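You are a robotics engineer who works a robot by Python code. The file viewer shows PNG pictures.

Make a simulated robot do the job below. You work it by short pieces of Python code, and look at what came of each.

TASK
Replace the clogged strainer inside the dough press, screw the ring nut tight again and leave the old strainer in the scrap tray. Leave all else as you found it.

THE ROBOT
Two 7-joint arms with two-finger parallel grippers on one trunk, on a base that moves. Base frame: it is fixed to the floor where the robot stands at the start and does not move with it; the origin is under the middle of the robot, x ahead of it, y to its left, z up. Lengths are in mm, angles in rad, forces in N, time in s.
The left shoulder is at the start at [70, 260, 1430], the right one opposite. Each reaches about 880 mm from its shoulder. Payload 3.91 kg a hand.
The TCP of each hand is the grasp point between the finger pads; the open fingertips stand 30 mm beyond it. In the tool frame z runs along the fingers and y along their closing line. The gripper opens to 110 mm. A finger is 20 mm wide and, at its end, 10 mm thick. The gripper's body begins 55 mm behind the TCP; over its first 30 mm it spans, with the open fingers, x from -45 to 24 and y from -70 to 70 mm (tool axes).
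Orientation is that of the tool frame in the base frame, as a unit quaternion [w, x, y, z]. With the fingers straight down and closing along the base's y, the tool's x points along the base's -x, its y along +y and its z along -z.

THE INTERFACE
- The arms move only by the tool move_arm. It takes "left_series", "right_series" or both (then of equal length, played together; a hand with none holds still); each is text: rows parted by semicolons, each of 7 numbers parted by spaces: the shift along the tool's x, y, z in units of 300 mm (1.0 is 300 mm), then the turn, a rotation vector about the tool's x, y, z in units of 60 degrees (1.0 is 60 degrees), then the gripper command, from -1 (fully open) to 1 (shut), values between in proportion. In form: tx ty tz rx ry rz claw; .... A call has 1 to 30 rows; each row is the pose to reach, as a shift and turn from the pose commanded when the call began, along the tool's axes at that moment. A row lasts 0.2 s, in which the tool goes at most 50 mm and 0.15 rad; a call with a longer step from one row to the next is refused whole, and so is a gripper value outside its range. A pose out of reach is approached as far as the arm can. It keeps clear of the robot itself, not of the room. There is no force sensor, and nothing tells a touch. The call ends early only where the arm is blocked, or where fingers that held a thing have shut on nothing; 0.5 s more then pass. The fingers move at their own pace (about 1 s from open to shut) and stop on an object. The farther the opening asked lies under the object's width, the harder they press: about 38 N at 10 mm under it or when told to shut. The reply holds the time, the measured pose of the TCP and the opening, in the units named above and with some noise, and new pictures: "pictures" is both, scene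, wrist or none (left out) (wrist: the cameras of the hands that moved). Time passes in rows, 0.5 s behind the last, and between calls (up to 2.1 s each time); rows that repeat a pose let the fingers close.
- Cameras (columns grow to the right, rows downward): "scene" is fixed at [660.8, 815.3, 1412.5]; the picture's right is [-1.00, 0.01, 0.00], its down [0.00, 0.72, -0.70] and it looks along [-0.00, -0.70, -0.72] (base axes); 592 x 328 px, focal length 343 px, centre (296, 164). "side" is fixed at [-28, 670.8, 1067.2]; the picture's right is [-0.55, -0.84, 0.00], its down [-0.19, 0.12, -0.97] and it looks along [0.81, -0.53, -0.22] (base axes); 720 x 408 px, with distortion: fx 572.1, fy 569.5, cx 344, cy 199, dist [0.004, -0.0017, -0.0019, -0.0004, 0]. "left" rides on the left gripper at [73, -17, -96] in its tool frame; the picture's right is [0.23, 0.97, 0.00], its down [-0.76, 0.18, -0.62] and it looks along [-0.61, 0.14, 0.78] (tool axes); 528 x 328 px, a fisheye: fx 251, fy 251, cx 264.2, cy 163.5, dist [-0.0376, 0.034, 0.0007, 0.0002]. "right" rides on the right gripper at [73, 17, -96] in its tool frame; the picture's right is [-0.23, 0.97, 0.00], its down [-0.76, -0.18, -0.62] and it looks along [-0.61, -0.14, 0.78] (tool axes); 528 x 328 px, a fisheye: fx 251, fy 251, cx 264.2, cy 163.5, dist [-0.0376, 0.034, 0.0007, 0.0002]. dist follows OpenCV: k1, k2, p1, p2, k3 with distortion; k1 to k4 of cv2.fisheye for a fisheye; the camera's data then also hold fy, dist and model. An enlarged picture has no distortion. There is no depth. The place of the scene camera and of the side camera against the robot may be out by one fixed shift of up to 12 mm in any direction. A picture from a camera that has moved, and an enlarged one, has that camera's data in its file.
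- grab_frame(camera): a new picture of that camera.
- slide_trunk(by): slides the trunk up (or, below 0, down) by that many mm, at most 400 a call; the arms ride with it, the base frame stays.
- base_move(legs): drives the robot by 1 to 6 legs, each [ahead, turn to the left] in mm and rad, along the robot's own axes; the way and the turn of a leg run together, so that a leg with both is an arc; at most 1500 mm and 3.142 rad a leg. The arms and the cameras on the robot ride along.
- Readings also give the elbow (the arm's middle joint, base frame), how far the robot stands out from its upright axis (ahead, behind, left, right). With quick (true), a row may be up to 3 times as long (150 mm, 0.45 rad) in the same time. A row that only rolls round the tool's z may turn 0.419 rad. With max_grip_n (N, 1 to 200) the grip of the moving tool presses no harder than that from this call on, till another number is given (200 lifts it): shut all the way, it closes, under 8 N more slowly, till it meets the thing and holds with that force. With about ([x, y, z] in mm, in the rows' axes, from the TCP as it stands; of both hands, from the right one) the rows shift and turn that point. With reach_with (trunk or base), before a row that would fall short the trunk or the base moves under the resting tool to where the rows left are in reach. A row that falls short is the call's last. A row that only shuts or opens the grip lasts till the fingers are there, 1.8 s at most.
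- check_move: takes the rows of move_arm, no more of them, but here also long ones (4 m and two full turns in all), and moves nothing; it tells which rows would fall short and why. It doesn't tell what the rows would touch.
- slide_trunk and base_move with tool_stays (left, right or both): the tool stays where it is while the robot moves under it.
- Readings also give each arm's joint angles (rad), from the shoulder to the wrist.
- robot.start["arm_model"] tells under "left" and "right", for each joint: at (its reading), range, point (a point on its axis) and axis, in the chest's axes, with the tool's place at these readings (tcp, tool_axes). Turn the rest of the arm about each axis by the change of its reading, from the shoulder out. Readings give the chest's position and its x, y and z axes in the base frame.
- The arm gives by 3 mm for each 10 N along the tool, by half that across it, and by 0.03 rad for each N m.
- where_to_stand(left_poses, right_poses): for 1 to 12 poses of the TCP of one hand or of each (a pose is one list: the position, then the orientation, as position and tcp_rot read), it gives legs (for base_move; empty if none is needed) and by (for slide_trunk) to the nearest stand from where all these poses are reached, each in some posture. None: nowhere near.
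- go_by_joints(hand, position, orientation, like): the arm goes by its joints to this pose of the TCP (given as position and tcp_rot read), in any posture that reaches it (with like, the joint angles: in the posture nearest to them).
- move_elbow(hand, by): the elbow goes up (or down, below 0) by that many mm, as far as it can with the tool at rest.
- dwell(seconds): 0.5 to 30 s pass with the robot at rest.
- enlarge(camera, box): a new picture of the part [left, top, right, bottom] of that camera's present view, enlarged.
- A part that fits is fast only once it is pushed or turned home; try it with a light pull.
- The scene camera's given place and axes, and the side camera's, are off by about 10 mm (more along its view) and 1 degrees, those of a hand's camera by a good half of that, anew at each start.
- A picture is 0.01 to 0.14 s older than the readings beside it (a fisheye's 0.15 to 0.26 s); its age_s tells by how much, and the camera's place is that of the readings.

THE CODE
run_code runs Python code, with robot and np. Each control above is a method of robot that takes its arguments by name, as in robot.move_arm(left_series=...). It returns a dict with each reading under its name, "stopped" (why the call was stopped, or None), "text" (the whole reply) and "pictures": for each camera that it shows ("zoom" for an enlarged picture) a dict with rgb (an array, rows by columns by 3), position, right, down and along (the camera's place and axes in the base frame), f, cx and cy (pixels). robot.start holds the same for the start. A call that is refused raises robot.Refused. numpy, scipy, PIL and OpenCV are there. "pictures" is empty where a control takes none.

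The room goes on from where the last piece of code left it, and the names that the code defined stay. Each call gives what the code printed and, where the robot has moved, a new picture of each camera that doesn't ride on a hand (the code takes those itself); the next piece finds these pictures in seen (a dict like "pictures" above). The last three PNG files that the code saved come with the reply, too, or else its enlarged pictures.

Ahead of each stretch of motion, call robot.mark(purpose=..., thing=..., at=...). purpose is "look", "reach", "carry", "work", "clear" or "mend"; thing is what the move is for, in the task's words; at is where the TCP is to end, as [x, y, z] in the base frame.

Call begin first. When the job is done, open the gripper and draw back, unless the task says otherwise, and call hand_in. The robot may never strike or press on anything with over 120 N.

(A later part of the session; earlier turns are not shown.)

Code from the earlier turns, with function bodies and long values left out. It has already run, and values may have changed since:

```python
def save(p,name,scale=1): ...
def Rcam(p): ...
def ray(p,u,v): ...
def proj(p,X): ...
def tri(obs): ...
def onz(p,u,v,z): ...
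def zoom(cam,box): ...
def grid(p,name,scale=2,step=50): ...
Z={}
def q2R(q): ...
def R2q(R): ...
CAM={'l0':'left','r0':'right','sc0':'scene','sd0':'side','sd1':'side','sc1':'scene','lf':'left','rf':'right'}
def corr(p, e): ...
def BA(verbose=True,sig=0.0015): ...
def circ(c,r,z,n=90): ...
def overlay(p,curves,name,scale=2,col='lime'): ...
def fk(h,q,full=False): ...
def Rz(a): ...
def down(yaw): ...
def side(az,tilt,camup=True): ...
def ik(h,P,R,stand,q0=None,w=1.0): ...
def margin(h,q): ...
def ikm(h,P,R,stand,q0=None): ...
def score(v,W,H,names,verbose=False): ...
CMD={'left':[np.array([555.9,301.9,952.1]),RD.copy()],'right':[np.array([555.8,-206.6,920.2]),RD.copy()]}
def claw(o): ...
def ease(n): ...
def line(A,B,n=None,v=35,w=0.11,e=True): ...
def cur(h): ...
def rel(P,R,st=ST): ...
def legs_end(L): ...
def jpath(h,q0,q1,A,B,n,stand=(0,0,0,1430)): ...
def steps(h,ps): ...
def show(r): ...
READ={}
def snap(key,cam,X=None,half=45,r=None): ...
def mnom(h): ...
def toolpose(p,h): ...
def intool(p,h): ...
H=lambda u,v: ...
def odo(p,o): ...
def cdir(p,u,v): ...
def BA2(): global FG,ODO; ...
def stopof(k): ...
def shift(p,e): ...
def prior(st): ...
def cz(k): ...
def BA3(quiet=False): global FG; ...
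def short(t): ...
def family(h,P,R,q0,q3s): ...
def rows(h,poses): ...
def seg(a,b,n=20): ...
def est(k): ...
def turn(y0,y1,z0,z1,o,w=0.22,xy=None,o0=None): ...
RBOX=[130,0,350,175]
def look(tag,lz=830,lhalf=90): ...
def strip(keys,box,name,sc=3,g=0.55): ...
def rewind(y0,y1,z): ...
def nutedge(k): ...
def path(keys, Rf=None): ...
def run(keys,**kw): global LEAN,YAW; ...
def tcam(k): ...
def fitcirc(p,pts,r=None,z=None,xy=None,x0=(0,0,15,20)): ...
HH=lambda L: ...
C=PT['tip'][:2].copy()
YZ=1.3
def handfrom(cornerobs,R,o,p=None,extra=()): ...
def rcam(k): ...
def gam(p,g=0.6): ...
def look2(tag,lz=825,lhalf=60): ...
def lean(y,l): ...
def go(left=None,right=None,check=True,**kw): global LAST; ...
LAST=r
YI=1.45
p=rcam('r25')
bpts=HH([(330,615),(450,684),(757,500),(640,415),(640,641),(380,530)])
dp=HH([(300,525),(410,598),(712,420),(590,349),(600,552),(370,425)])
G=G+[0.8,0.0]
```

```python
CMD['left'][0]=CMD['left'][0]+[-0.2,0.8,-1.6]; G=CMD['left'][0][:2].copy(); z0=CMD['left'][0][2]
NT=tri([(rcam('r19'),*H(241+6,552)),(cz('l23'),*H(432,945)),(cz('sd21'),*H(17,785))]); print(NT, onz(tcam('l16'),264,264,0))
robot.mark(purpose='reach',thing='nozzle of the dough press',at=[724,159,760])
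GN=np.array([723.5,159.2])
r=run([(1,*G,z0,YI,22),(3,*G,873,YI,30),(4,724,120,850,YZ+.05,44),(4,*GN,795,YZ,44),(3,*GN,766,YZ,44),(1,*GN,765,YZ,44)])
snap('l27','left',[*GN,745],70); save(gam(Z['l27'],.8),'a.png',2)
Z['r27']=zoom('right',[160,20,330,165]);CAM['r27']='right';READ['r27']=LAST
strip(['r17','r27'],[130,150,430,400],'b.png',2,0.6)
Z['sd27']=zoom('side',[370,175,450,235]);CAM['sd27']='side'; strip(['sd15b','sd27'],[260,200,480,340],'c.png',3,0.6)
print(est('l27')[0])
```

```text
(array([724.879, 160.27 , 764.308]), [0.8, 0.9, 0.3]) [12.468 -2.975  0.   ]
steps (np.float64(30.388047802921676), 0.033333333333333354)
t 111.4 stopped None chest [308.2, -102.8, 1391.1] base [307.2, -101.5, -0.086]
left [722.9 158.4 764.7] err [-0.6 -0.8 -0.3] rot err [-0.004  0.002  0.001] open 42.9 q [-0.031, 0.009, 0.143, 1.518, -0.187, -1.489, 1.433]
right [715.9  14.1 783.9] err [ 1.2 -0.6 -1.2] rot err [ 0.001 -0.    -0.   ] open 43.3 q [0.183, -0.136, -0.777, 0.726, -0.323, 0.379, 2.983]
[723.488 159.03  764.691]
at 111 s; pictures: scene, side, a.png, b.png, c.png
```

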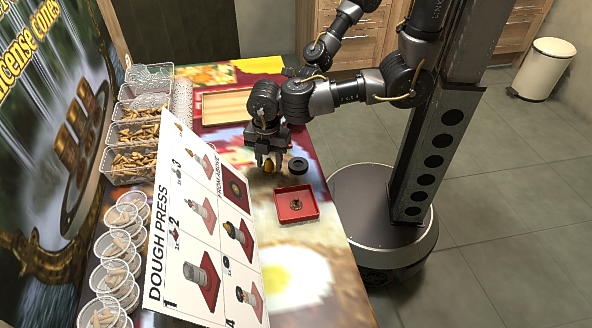

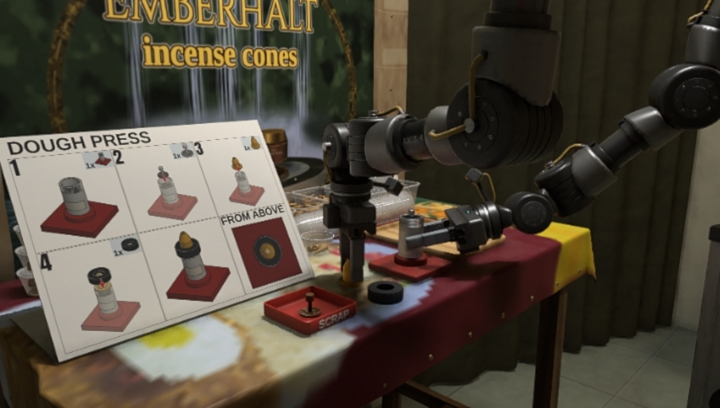

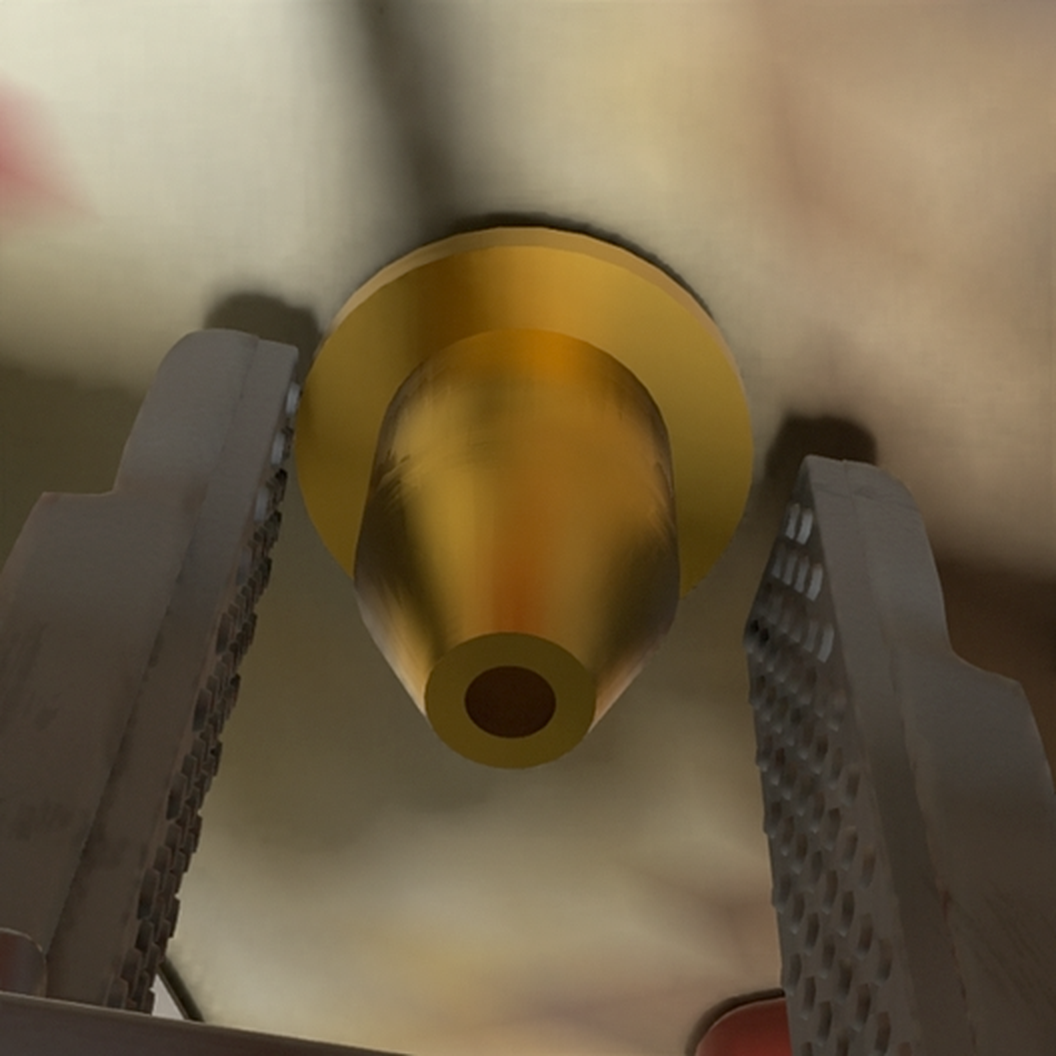

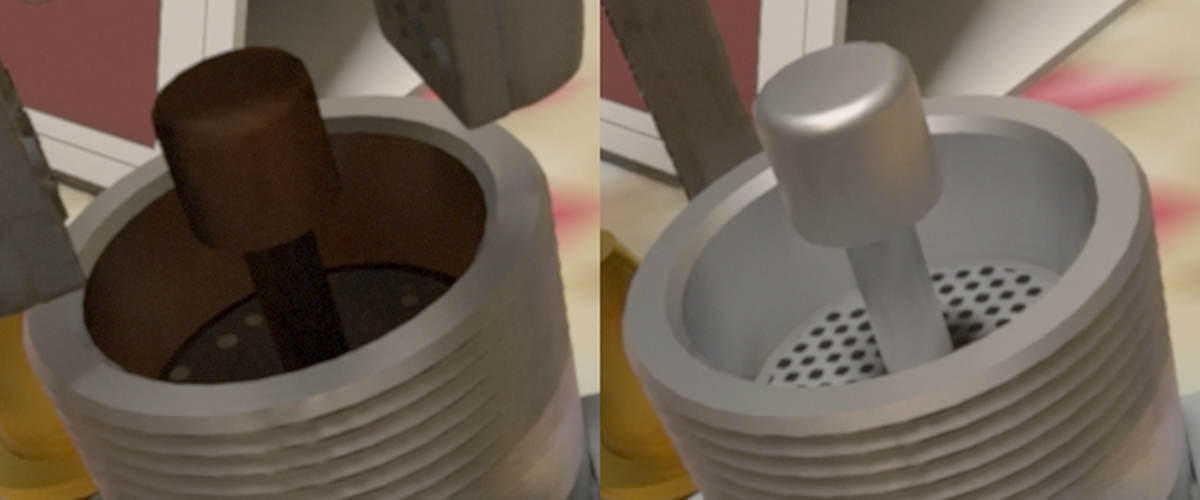

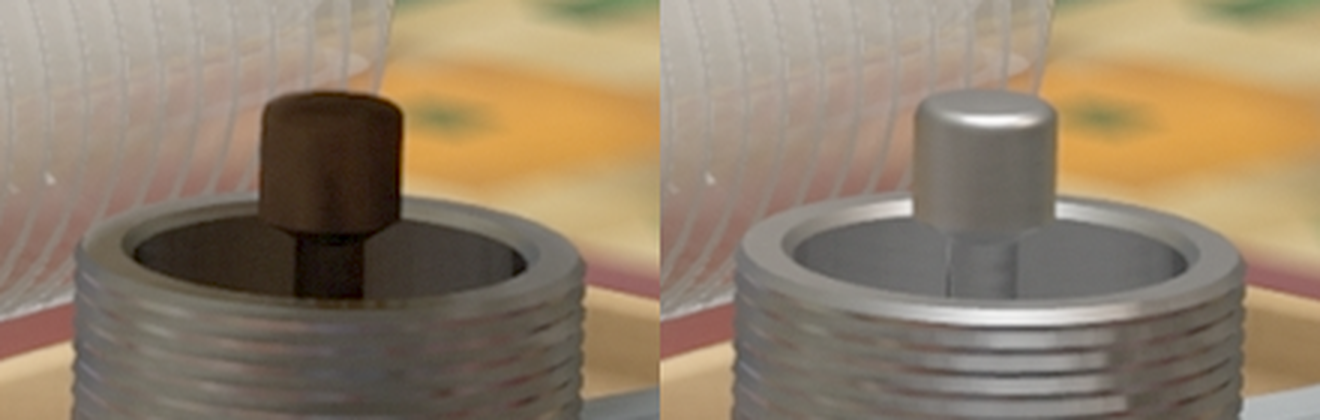

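```python
f,e=fitcirc(tcam('l27'),HH([(530,245),(296,440),(753,455),(353,577),(682,595)]),r=20.87,x0=(0,0,39,21)); t=onz(tcam('l27'),*H(510,701),f[2]-36)
print(f,e,t)
d=(f[:2]+t[:2])/2; GN2=GN+(down(YZ)@np.r_[d,0])[:2]; print(GN2)
assert np.linalg.norm(d)<3
r=run([(2,*GN2,760.3,YZ,40),(1,*GN2,760.3,YZ,40),(1,*GN2,760.3,YZ,14)])
assert 24<r['left_opening']<28
robot.mark(purpose='carry',thing='nozzle of the dough press',at=[725.5,30.6,856])
G=C+[-0.2,0.5]
keys=[(4,*GN2,815,YZ,14),(4,724,100,885,YZ,14),(4,*G,887,YZ,14),(5,*G,866.5,YZ,14),(1,*G,866,YZ,14)]
print([p[0].round().tolist() for p in path(keys)])
r=run(keys)
look2('28',835,65)
```

```text
[-0.368 -1.094 36.068 20.87 ] 0.07 [-0.309 -1.029  0.068]
[724.613 159.242]
steps (np.float64(2.415121905632373), 0.0)
t 112.6 stopped None chest [308.3, -102.9, 1391.1] base [307.3, -101.5, -0.086]
left [726.4 158.4 758.7] err [ 1.8 -0.8 -1.6] rot err [-0.004  0.002  0.001] open 26.0 q [-0.026, 0.012, 0.138, 1.496, -0.183, -1.473, 1.433]
right [715.9  14.1 783.9] err [ 1.2 -0.6 -1.2] rot err [ 0.001 -0.    -0.   ] open 43.3 q [0.183, -0.138, -0.777, 0.724, -0.323, 0.38, 2.983]
[[725.0, 159.0, 766.0], [725.0, 159.0, 780.0], [725.0, 159.0, 798.0], [725.0, 159.0, 815.0], [725.0, 153.0, 834.0], [724.0, 138.0, 857.0], [724.0, 118.0, 876.0], [724.0, 100.0, 885.0], [724.0, 80.0, 886.0], [725.0, 58.0, 886.0], [725.0, 39.0, 887.0], [725.0, 31.0, 887.0], [725.0, 31.0, 885.0], [725.0, 31.0, 880.0], [725.0, 31.0, 874.0], [725.0, 31.0, 869.0], [725.0, 31.0, 866.0], [725.0, 31.0, 866.0]]
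steps (np.float64(27.506164277249265), 0.0)
t 116.6 stopped None chest [308.4, -103.0, 1389.2] base [307.3, -101.5, -0.086]
left [727.   28.9 865.6] err [ 1.7 -2.2 -0.4] rot err [0.002 0.001 0.001] open 26.0 q [0.014, -0.065, -0.152, 1.782, -0.253, -1.815, 1.787]
right [715.9  14.1 783.9] err [ 1.2 -0.6 -1.2] rot err [ 0.001 -0.    -0.   ] open 43.3 q [0.18, -0.134, -0.777, 0.735, -0.323, 0.374, 2.985]
l28 est-cmd [ 1.424 -1.761 -0.255]
r28 est-cmd [ 0.556 -0.678 -1.45 ]
at 117 s; pictures: scene, side, a.png, b.png, c.png
```

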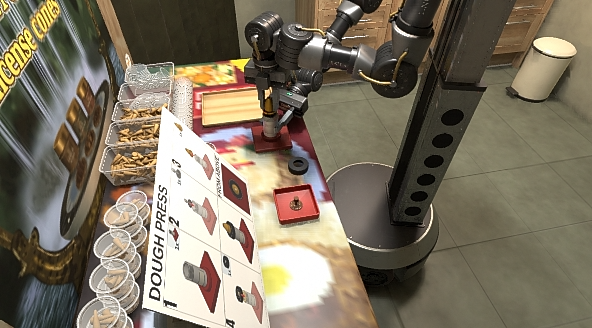

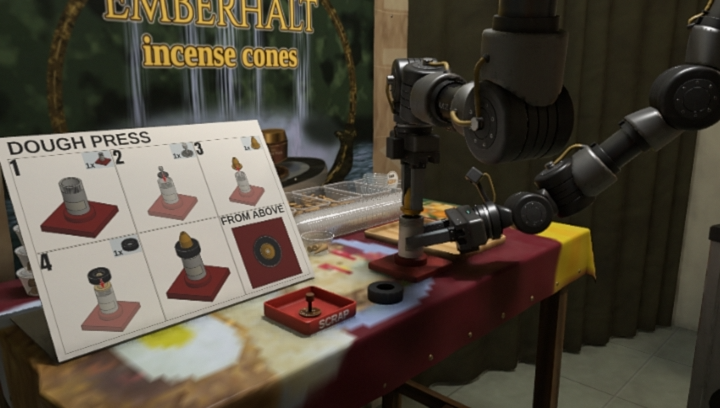

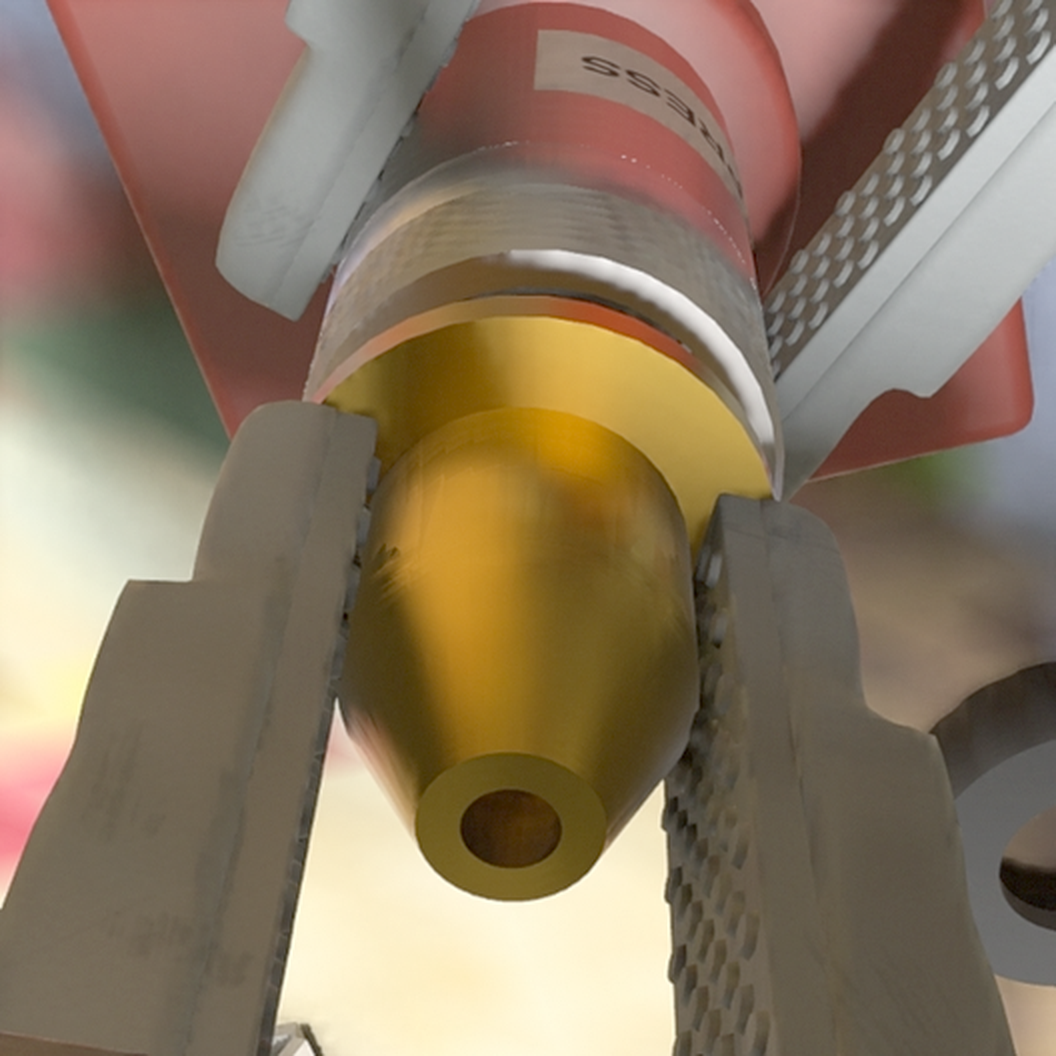

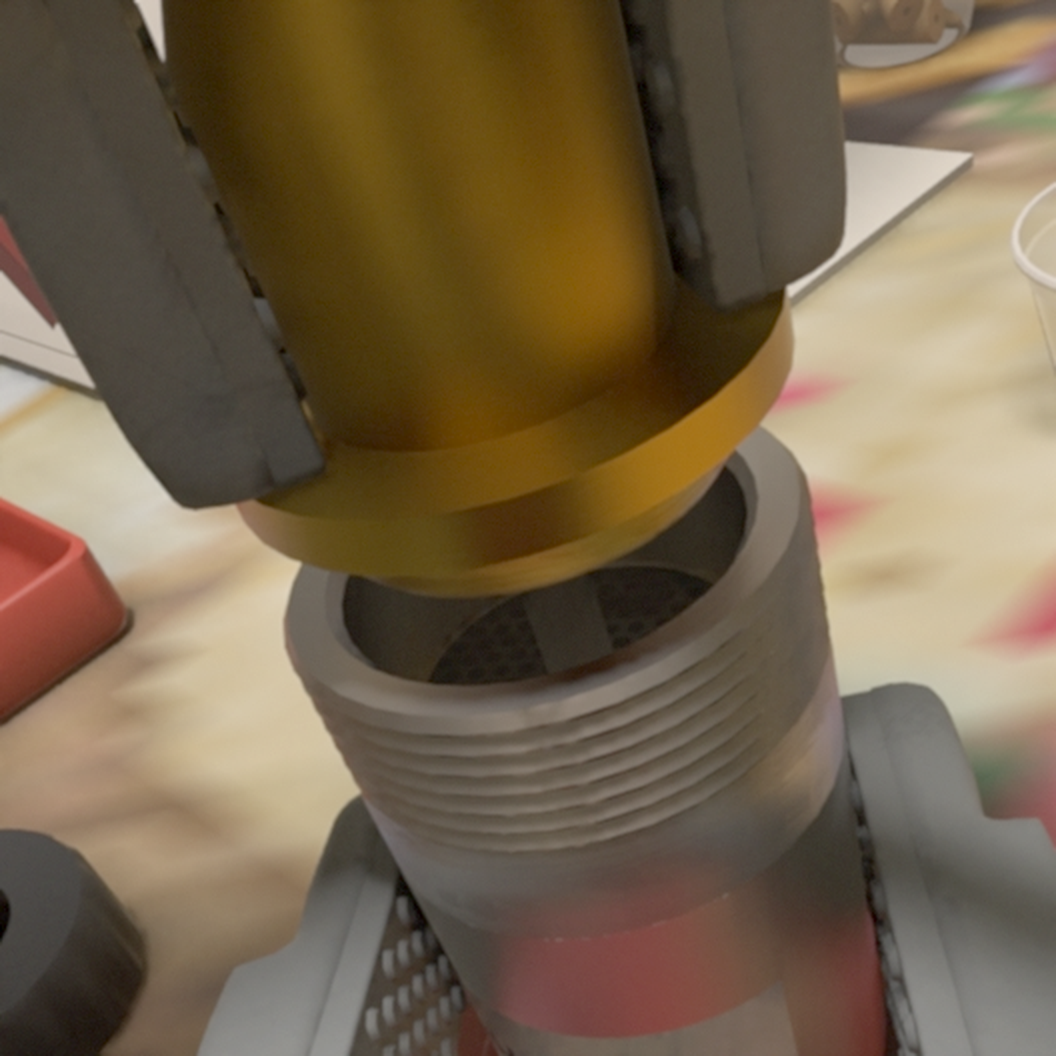

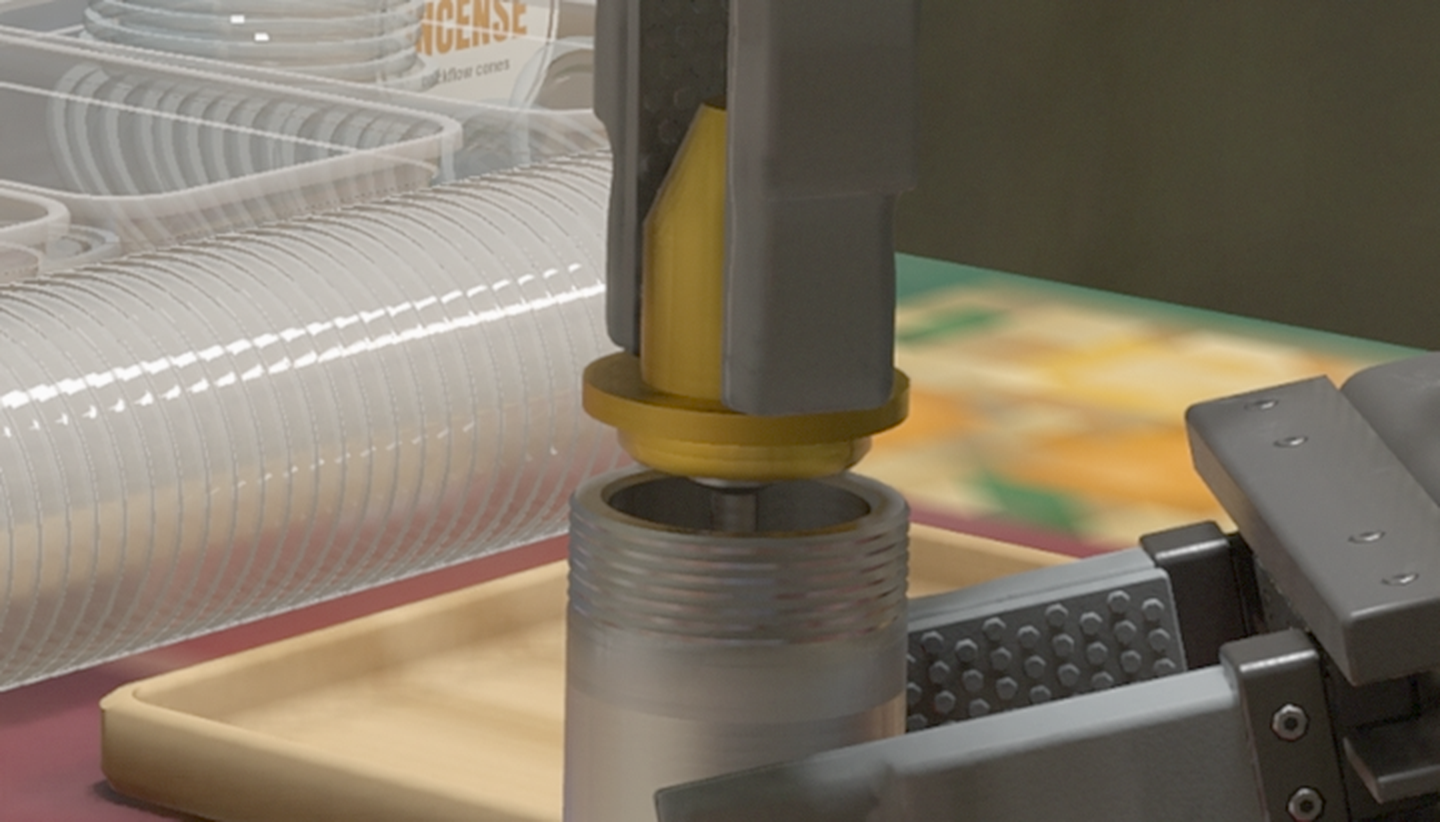

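```python
p=rcam('r28')
fp=HH([(258,500),(360,521),(480,507),(600,465),(720,390),(783,300)])
for z in (833.5,834.2,835): print(fitcirc(p,fp,z=z,r=20.87,x0=(725,30,834,21)))
print(fitcirc(p,fp,r=20.87,x0=(725,30,834,21)))
print(handfrom([(1,1,326,468),(1,-1,721,308),(-1,-1,673,268)],est('l28')[1],26.0,p=p))
for xy in (C,[726.5,29.0]): print((proj(cz('sd28'),[[*xy,831.5]])+.5)*2-.5,(583+910)/2)
```

```text
(array([727.531,  31.946, 833.5  ,  20.87 ]), np.float64(0.43))
(array([727.046,  30.85 , 834.2  ,  20.87 ]), np.float64(0.25))
(array([726.49 ,  29.597, 835.   ,  20.87 ]), np.float64(0.11))
(array([726.518,  29.659, 834.96 ,  20.87 ]), np.float64(0.1))
(array([725.955,  25.981, 865.637]), [1.43, 1.77, 3.19])
[[742.823 402.385]] 746.5
[[747.514 399.394]] 746.5
at 117 s; pictures: none, as the robot has not moved
```

```python
G=G+[-0.9,1.3]
r=run([(2,*G,863.5,YZ,14),(4,*G,854.9,YZ,14),(1,*G,854.5,YZ,14)])
look2('29',835,65)
Z['r29b']=zoom('right',RBOX);CAM['r29b']='right'; strip(['r11','r29b'],[130,40,440,440],'a.png',2,0.6)
```

```text
steps (np.float64(2.674923029556453), 0.0)
t 118.2 stopped None chest [308.3, -103.1, 1389.2] base [307.3, -101.5, -0.086]
left [726.5  31.2 854.6] err [ 2.1 -1.2  0.1] rot err [-0.002 -0.001 -0.   ] open 26.0 q [0.009, -0.054, -0.154, 1.756, -0.251, -1.778, 1.789]
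right [715.9  14.1 783.9] err [ 1.2 -0.6 -1.2] rot err [ 0.001 -0.    -0.   ] open 43.3 q [0.182, -0.134, -0.777, 0.735, -0.323, 0.375, 2.985]
l29 est-cmd [ 1.515 -1.269  0.3  ]
r29 est-cmd [ 0.557 -0.666 -1.44 ]
at 118 s; pictures: scene, side, b.png, c.png, a.png
```

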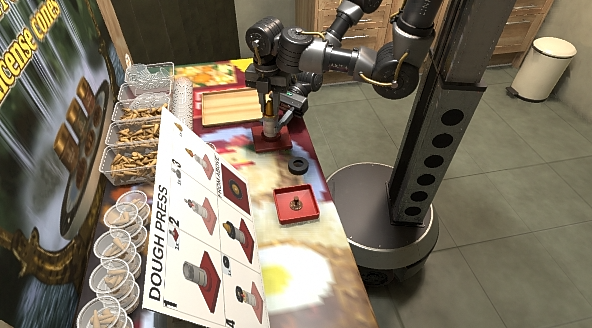

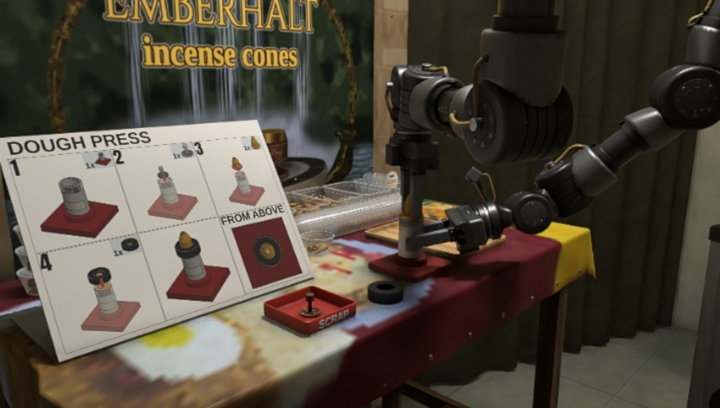

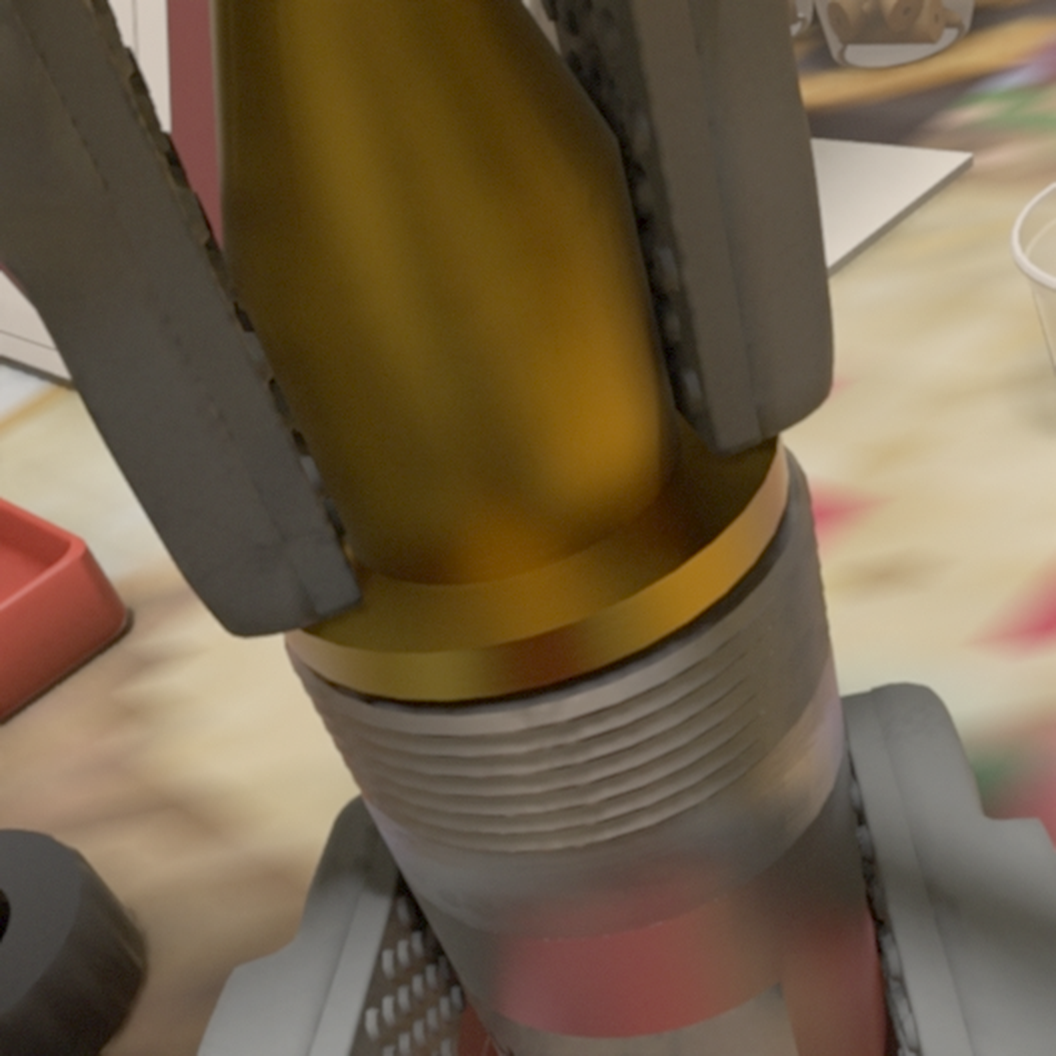

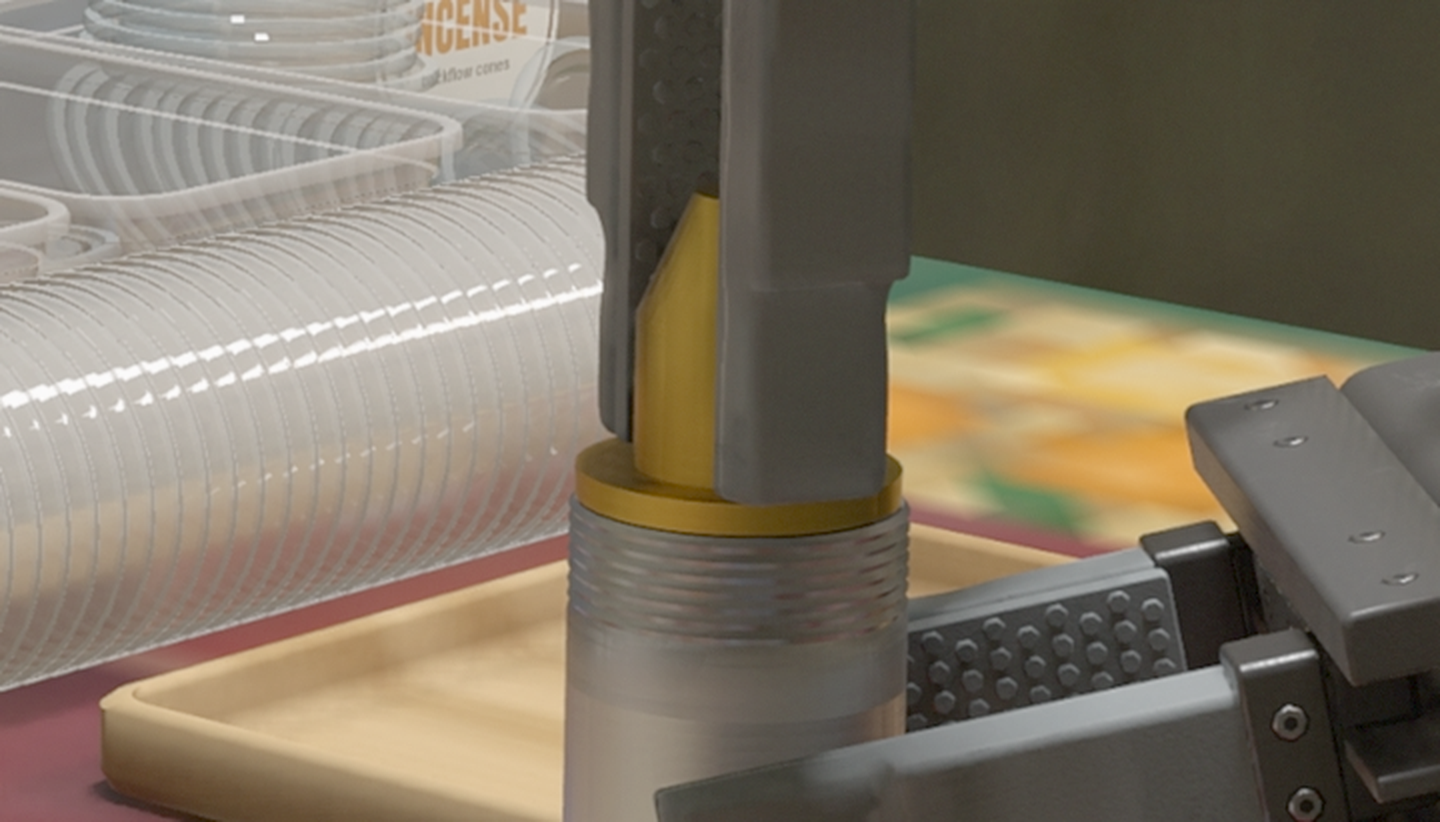

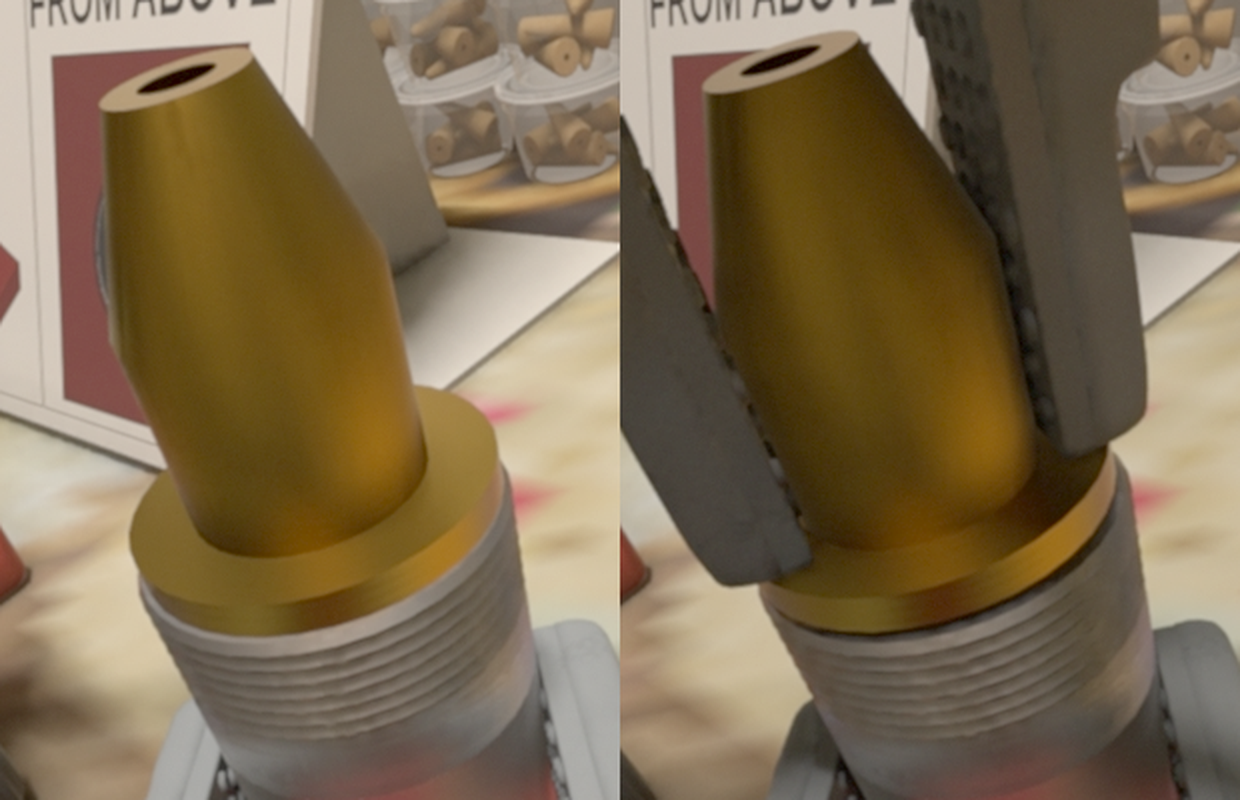

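```python
robot.mark(purpose='reach',thing='ring nut',at=[644,148.5,750.5])
GT=np.array([644.0,148.3]); YT=3.2
keys=[(1,*G,854.5,YZ,42),(4,*G,892,1.65,48),(6,665,118,870,2.35,68),(5,*GT,800,2.9,74),(4,*GT,758,YT,74),(1,*GT,757,YT,74)]
print([p[0].round().tolist() for p in path(keys)])
r=run(keys)
snap('l30','left',[*GT,735],90); save(gam(Z['l30'],.6),'a.png',2)
Z['r30']=zoom('right',RBOX);CAM['r30']='right';READ['r30']=LAST; strip(['r11','r30'],[130,40,440,440],'b.png',2,0.6)
print(est('l30')[0])
```

```text
[[724.0, 32.0, 854.0], [724.0, 32.0, 860.0], [724.0, 32.0, 873.0], [724.0, 32.0, 886.0], [724.0, 32.0, 892.0], [721.0, 38.0, 891.0], [712.0, 51.0, 889.0], [699.0, 69.0, 885.0], [686.0, 88.0, 881.0], [673.0, 106.0, 876.0], [665.0, 118.0, 870.0], [659.0, 127.0, 861.0], [653.0, 135.0, 847.0], [649.0, 142.0, 830.0], [645.0, 146.0, 814.0], [644.0, 148.0, 800.0], [644.0, 148.0, 787.0], [644.0, 148.0, 774.0], [644.0, 148.0, 763.0], [644.0, 148.0, 758.0], [644.0, 148.0, 757.0]]
steps (np.float64(24.09259706555625), 0.1225381033009683)
t 122.9 stopped None chest [308.3, -103.0, 1389.4] base [307.2, -101.5, -0.086]
left [644.8 146.2 756.8] err [ 0.8 -2.1 -0.2] rot err [0.004 0.    0.002] open 72.7 q [-0.202, -0.077, 0.007, 1.66, 0.611, -1.436, 2.662]
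right [715.9  14.1 783.9] err [ 1.2 -0.6 -1.2] rot err [ 0.001 -0.    -0.   ] open 43.3 q [0.182, -0.134, -0.777, 0.733, -0.325, 0.375, 2.985]
[644.513 146.23  756.349]
at 123 s; pictures: scene, side, a.png, b.png
```

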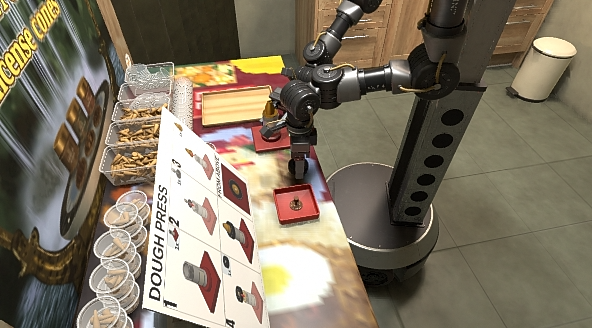

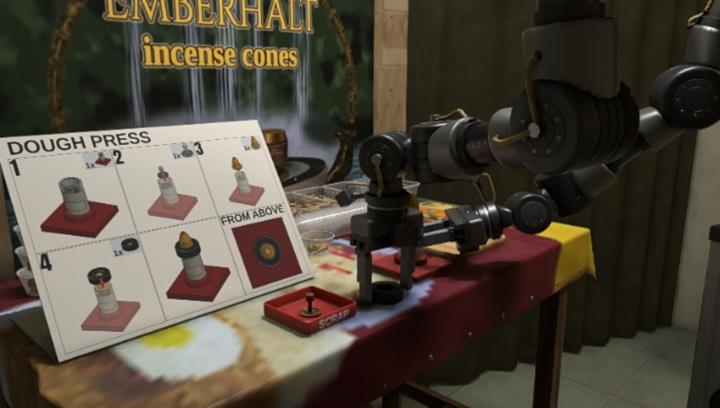

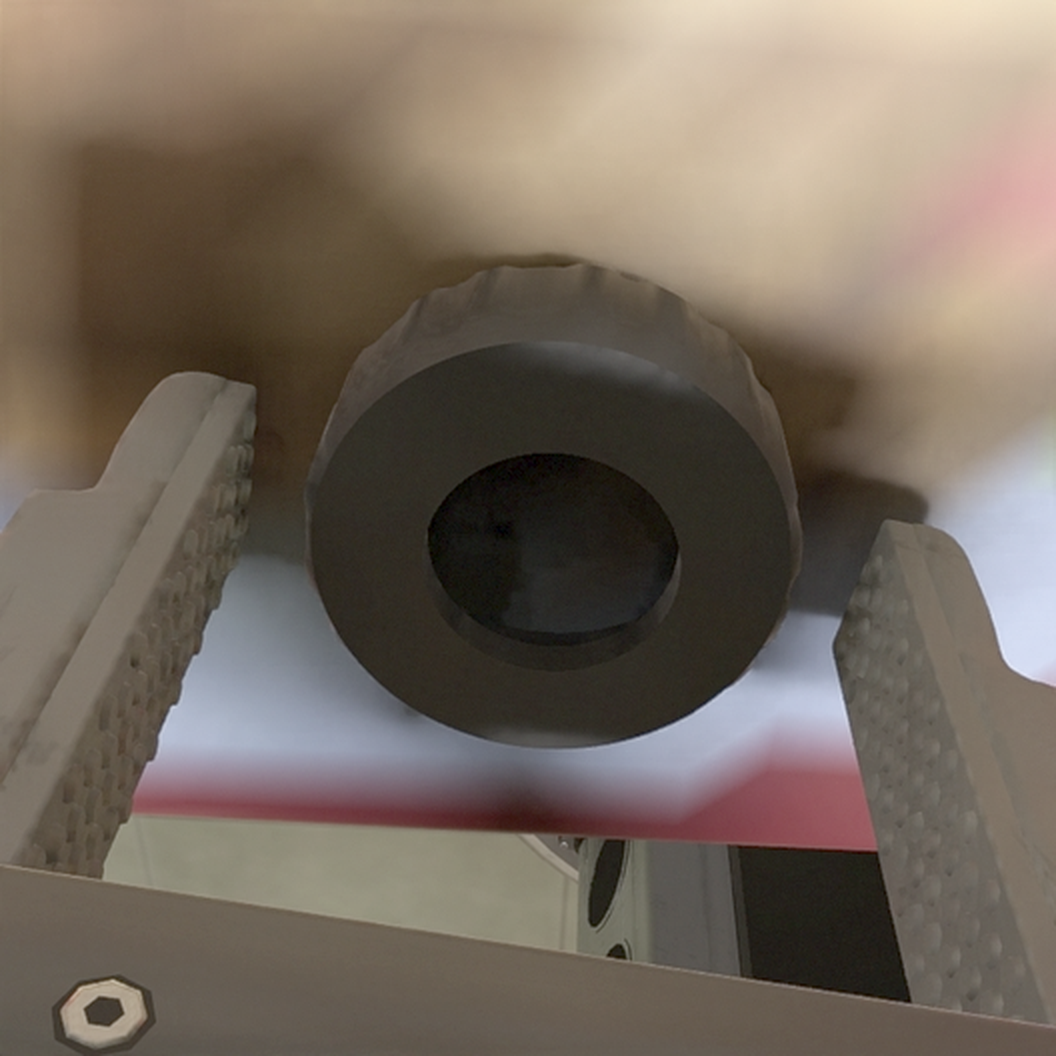

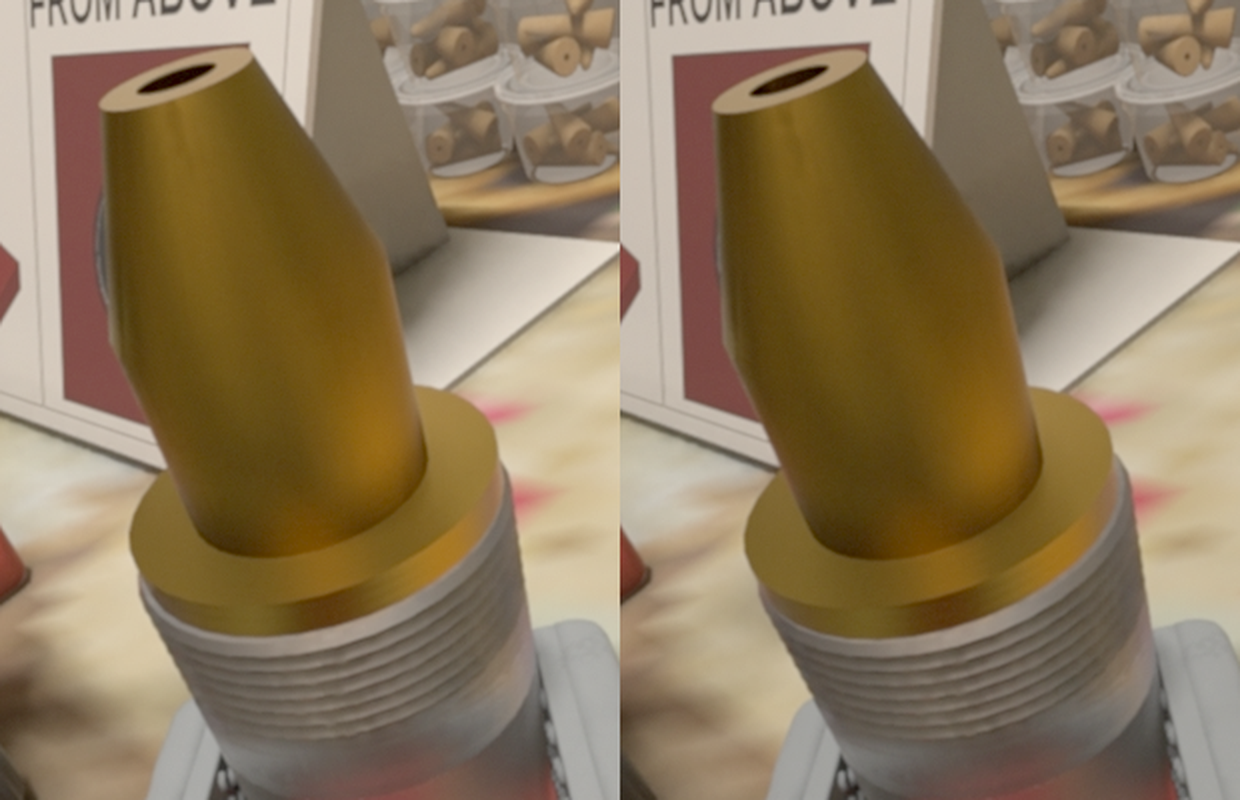

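```python
f,e=fitcirc(tcam('l30'),HH([(550,341),(555,748),(311,535),(792,555),(400,702),(700,702),(420,371),(700,391)]),r=26.92); print(f,e)
GT2=GT+(down(YT)@np.r_[f[:2],0])[:2]; print(GT2)
assert np.linalg.norm(f[:2])<3
r=run([(2,*GT2,750.7,YT,70),(1,*GT2,750.7,YT,70),(1,*GT2,750.7,YT,40)])
assert 54<r['left_opening']<58
robot.mark(purpose='carry',thing='ring nut',at=[725.5,30.6,849])
G=C+[-1.0,1.4]
keys=[(4,*GT2,812,YT,40),(5,678,100,893,3.05,40),(5,*G,899,2.95,40),(6,*G,864,3.1,40),(1,*G,863.5,3.1,40)]
print([p[0].round().tolist() for p in path(keys)])
r=run(keys)
look2('31',845,85)
```

```text
[ 0.324 -1.513 19.307 26.92 ] 0.49
[644.235 149.83 ]
steps (np.float64(3.243667113519586), 0.0)
t 124.2 stopped None chest [308.3, -103.0, 1389.4] base [307.3, -101.5, -0.086]
left [643.  148.7 750. ] err [-1.2 -1.1 -0.7] rot err [0.004 0.    0.002] open 56.4 q [-0.195, -0.094, 0.04, 1.637, 0.592, -1.412, 2.648]
right [715.9  14.1 783.9] err [ 1.2 -0.6 -1.2] rot err [ 0.001 -0.    -0.   ] open 43.3 q [0.182, -0.136, -0.777, 0.733, -0.323, 0.375, 2.985]
[[644.0, 150.0, 757.0], [644.0, 150.0, 773.0], [644.0, 150.0, 794.0], [644.0, 150.0, 812.0], [646.0, 146.0, 830.0], [652.0, 138.0, 851.0], [660.0, 126.0, 870.0], [669.0, 113.0, 886.0], [678.0, 100.0, 893.0], [688.0, 86.0, 895.0], [700.0, 68.0, 897.0], [712.0, 50.0, 898.0], [721.0, 37.0, 899.0], [725.0, 32.0, 899.0], [725.0, 32.0, 897.0], [725.0, 32.0, 890.0], [725.0, 32.0, 882.0], [725.0, 32.0, 874.0], [725.0, 32.0, 867.0], [725.0, 32.0, 864.0], [725.0, 32.0, 864.0]]
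steps (np.float64(24.418094121608792), 0.03912000000000048)
t 128.7 stopped None chest [308.3, -103.1, 1389.3] base [307.3, -101.5, -0.086]
left [724.5  30.  863.2] err [-0.  -2.  -0.3] rot err [ 0.     0.004 -0.002] open 56.4 q [0.131, 0.148, -0.642, 1.742, 0.812, -1.845, 3.025]
right [715.9  14.1 783.9] err [ 1.2 -0.6 -1.2] rot err [-0.001  0.001 -0.001] open 43.3 q [0.182, -0.134, -0.777, 0.735, -0.323, 0.375, 2.985]
l31 est-cmd [ 0.07  -1.393 -1.093]
r31 est-cmd [ 0.568 -0.673 -1.442]
at 129 s; pictures: scene, side, a.png, b.png, c.png
```

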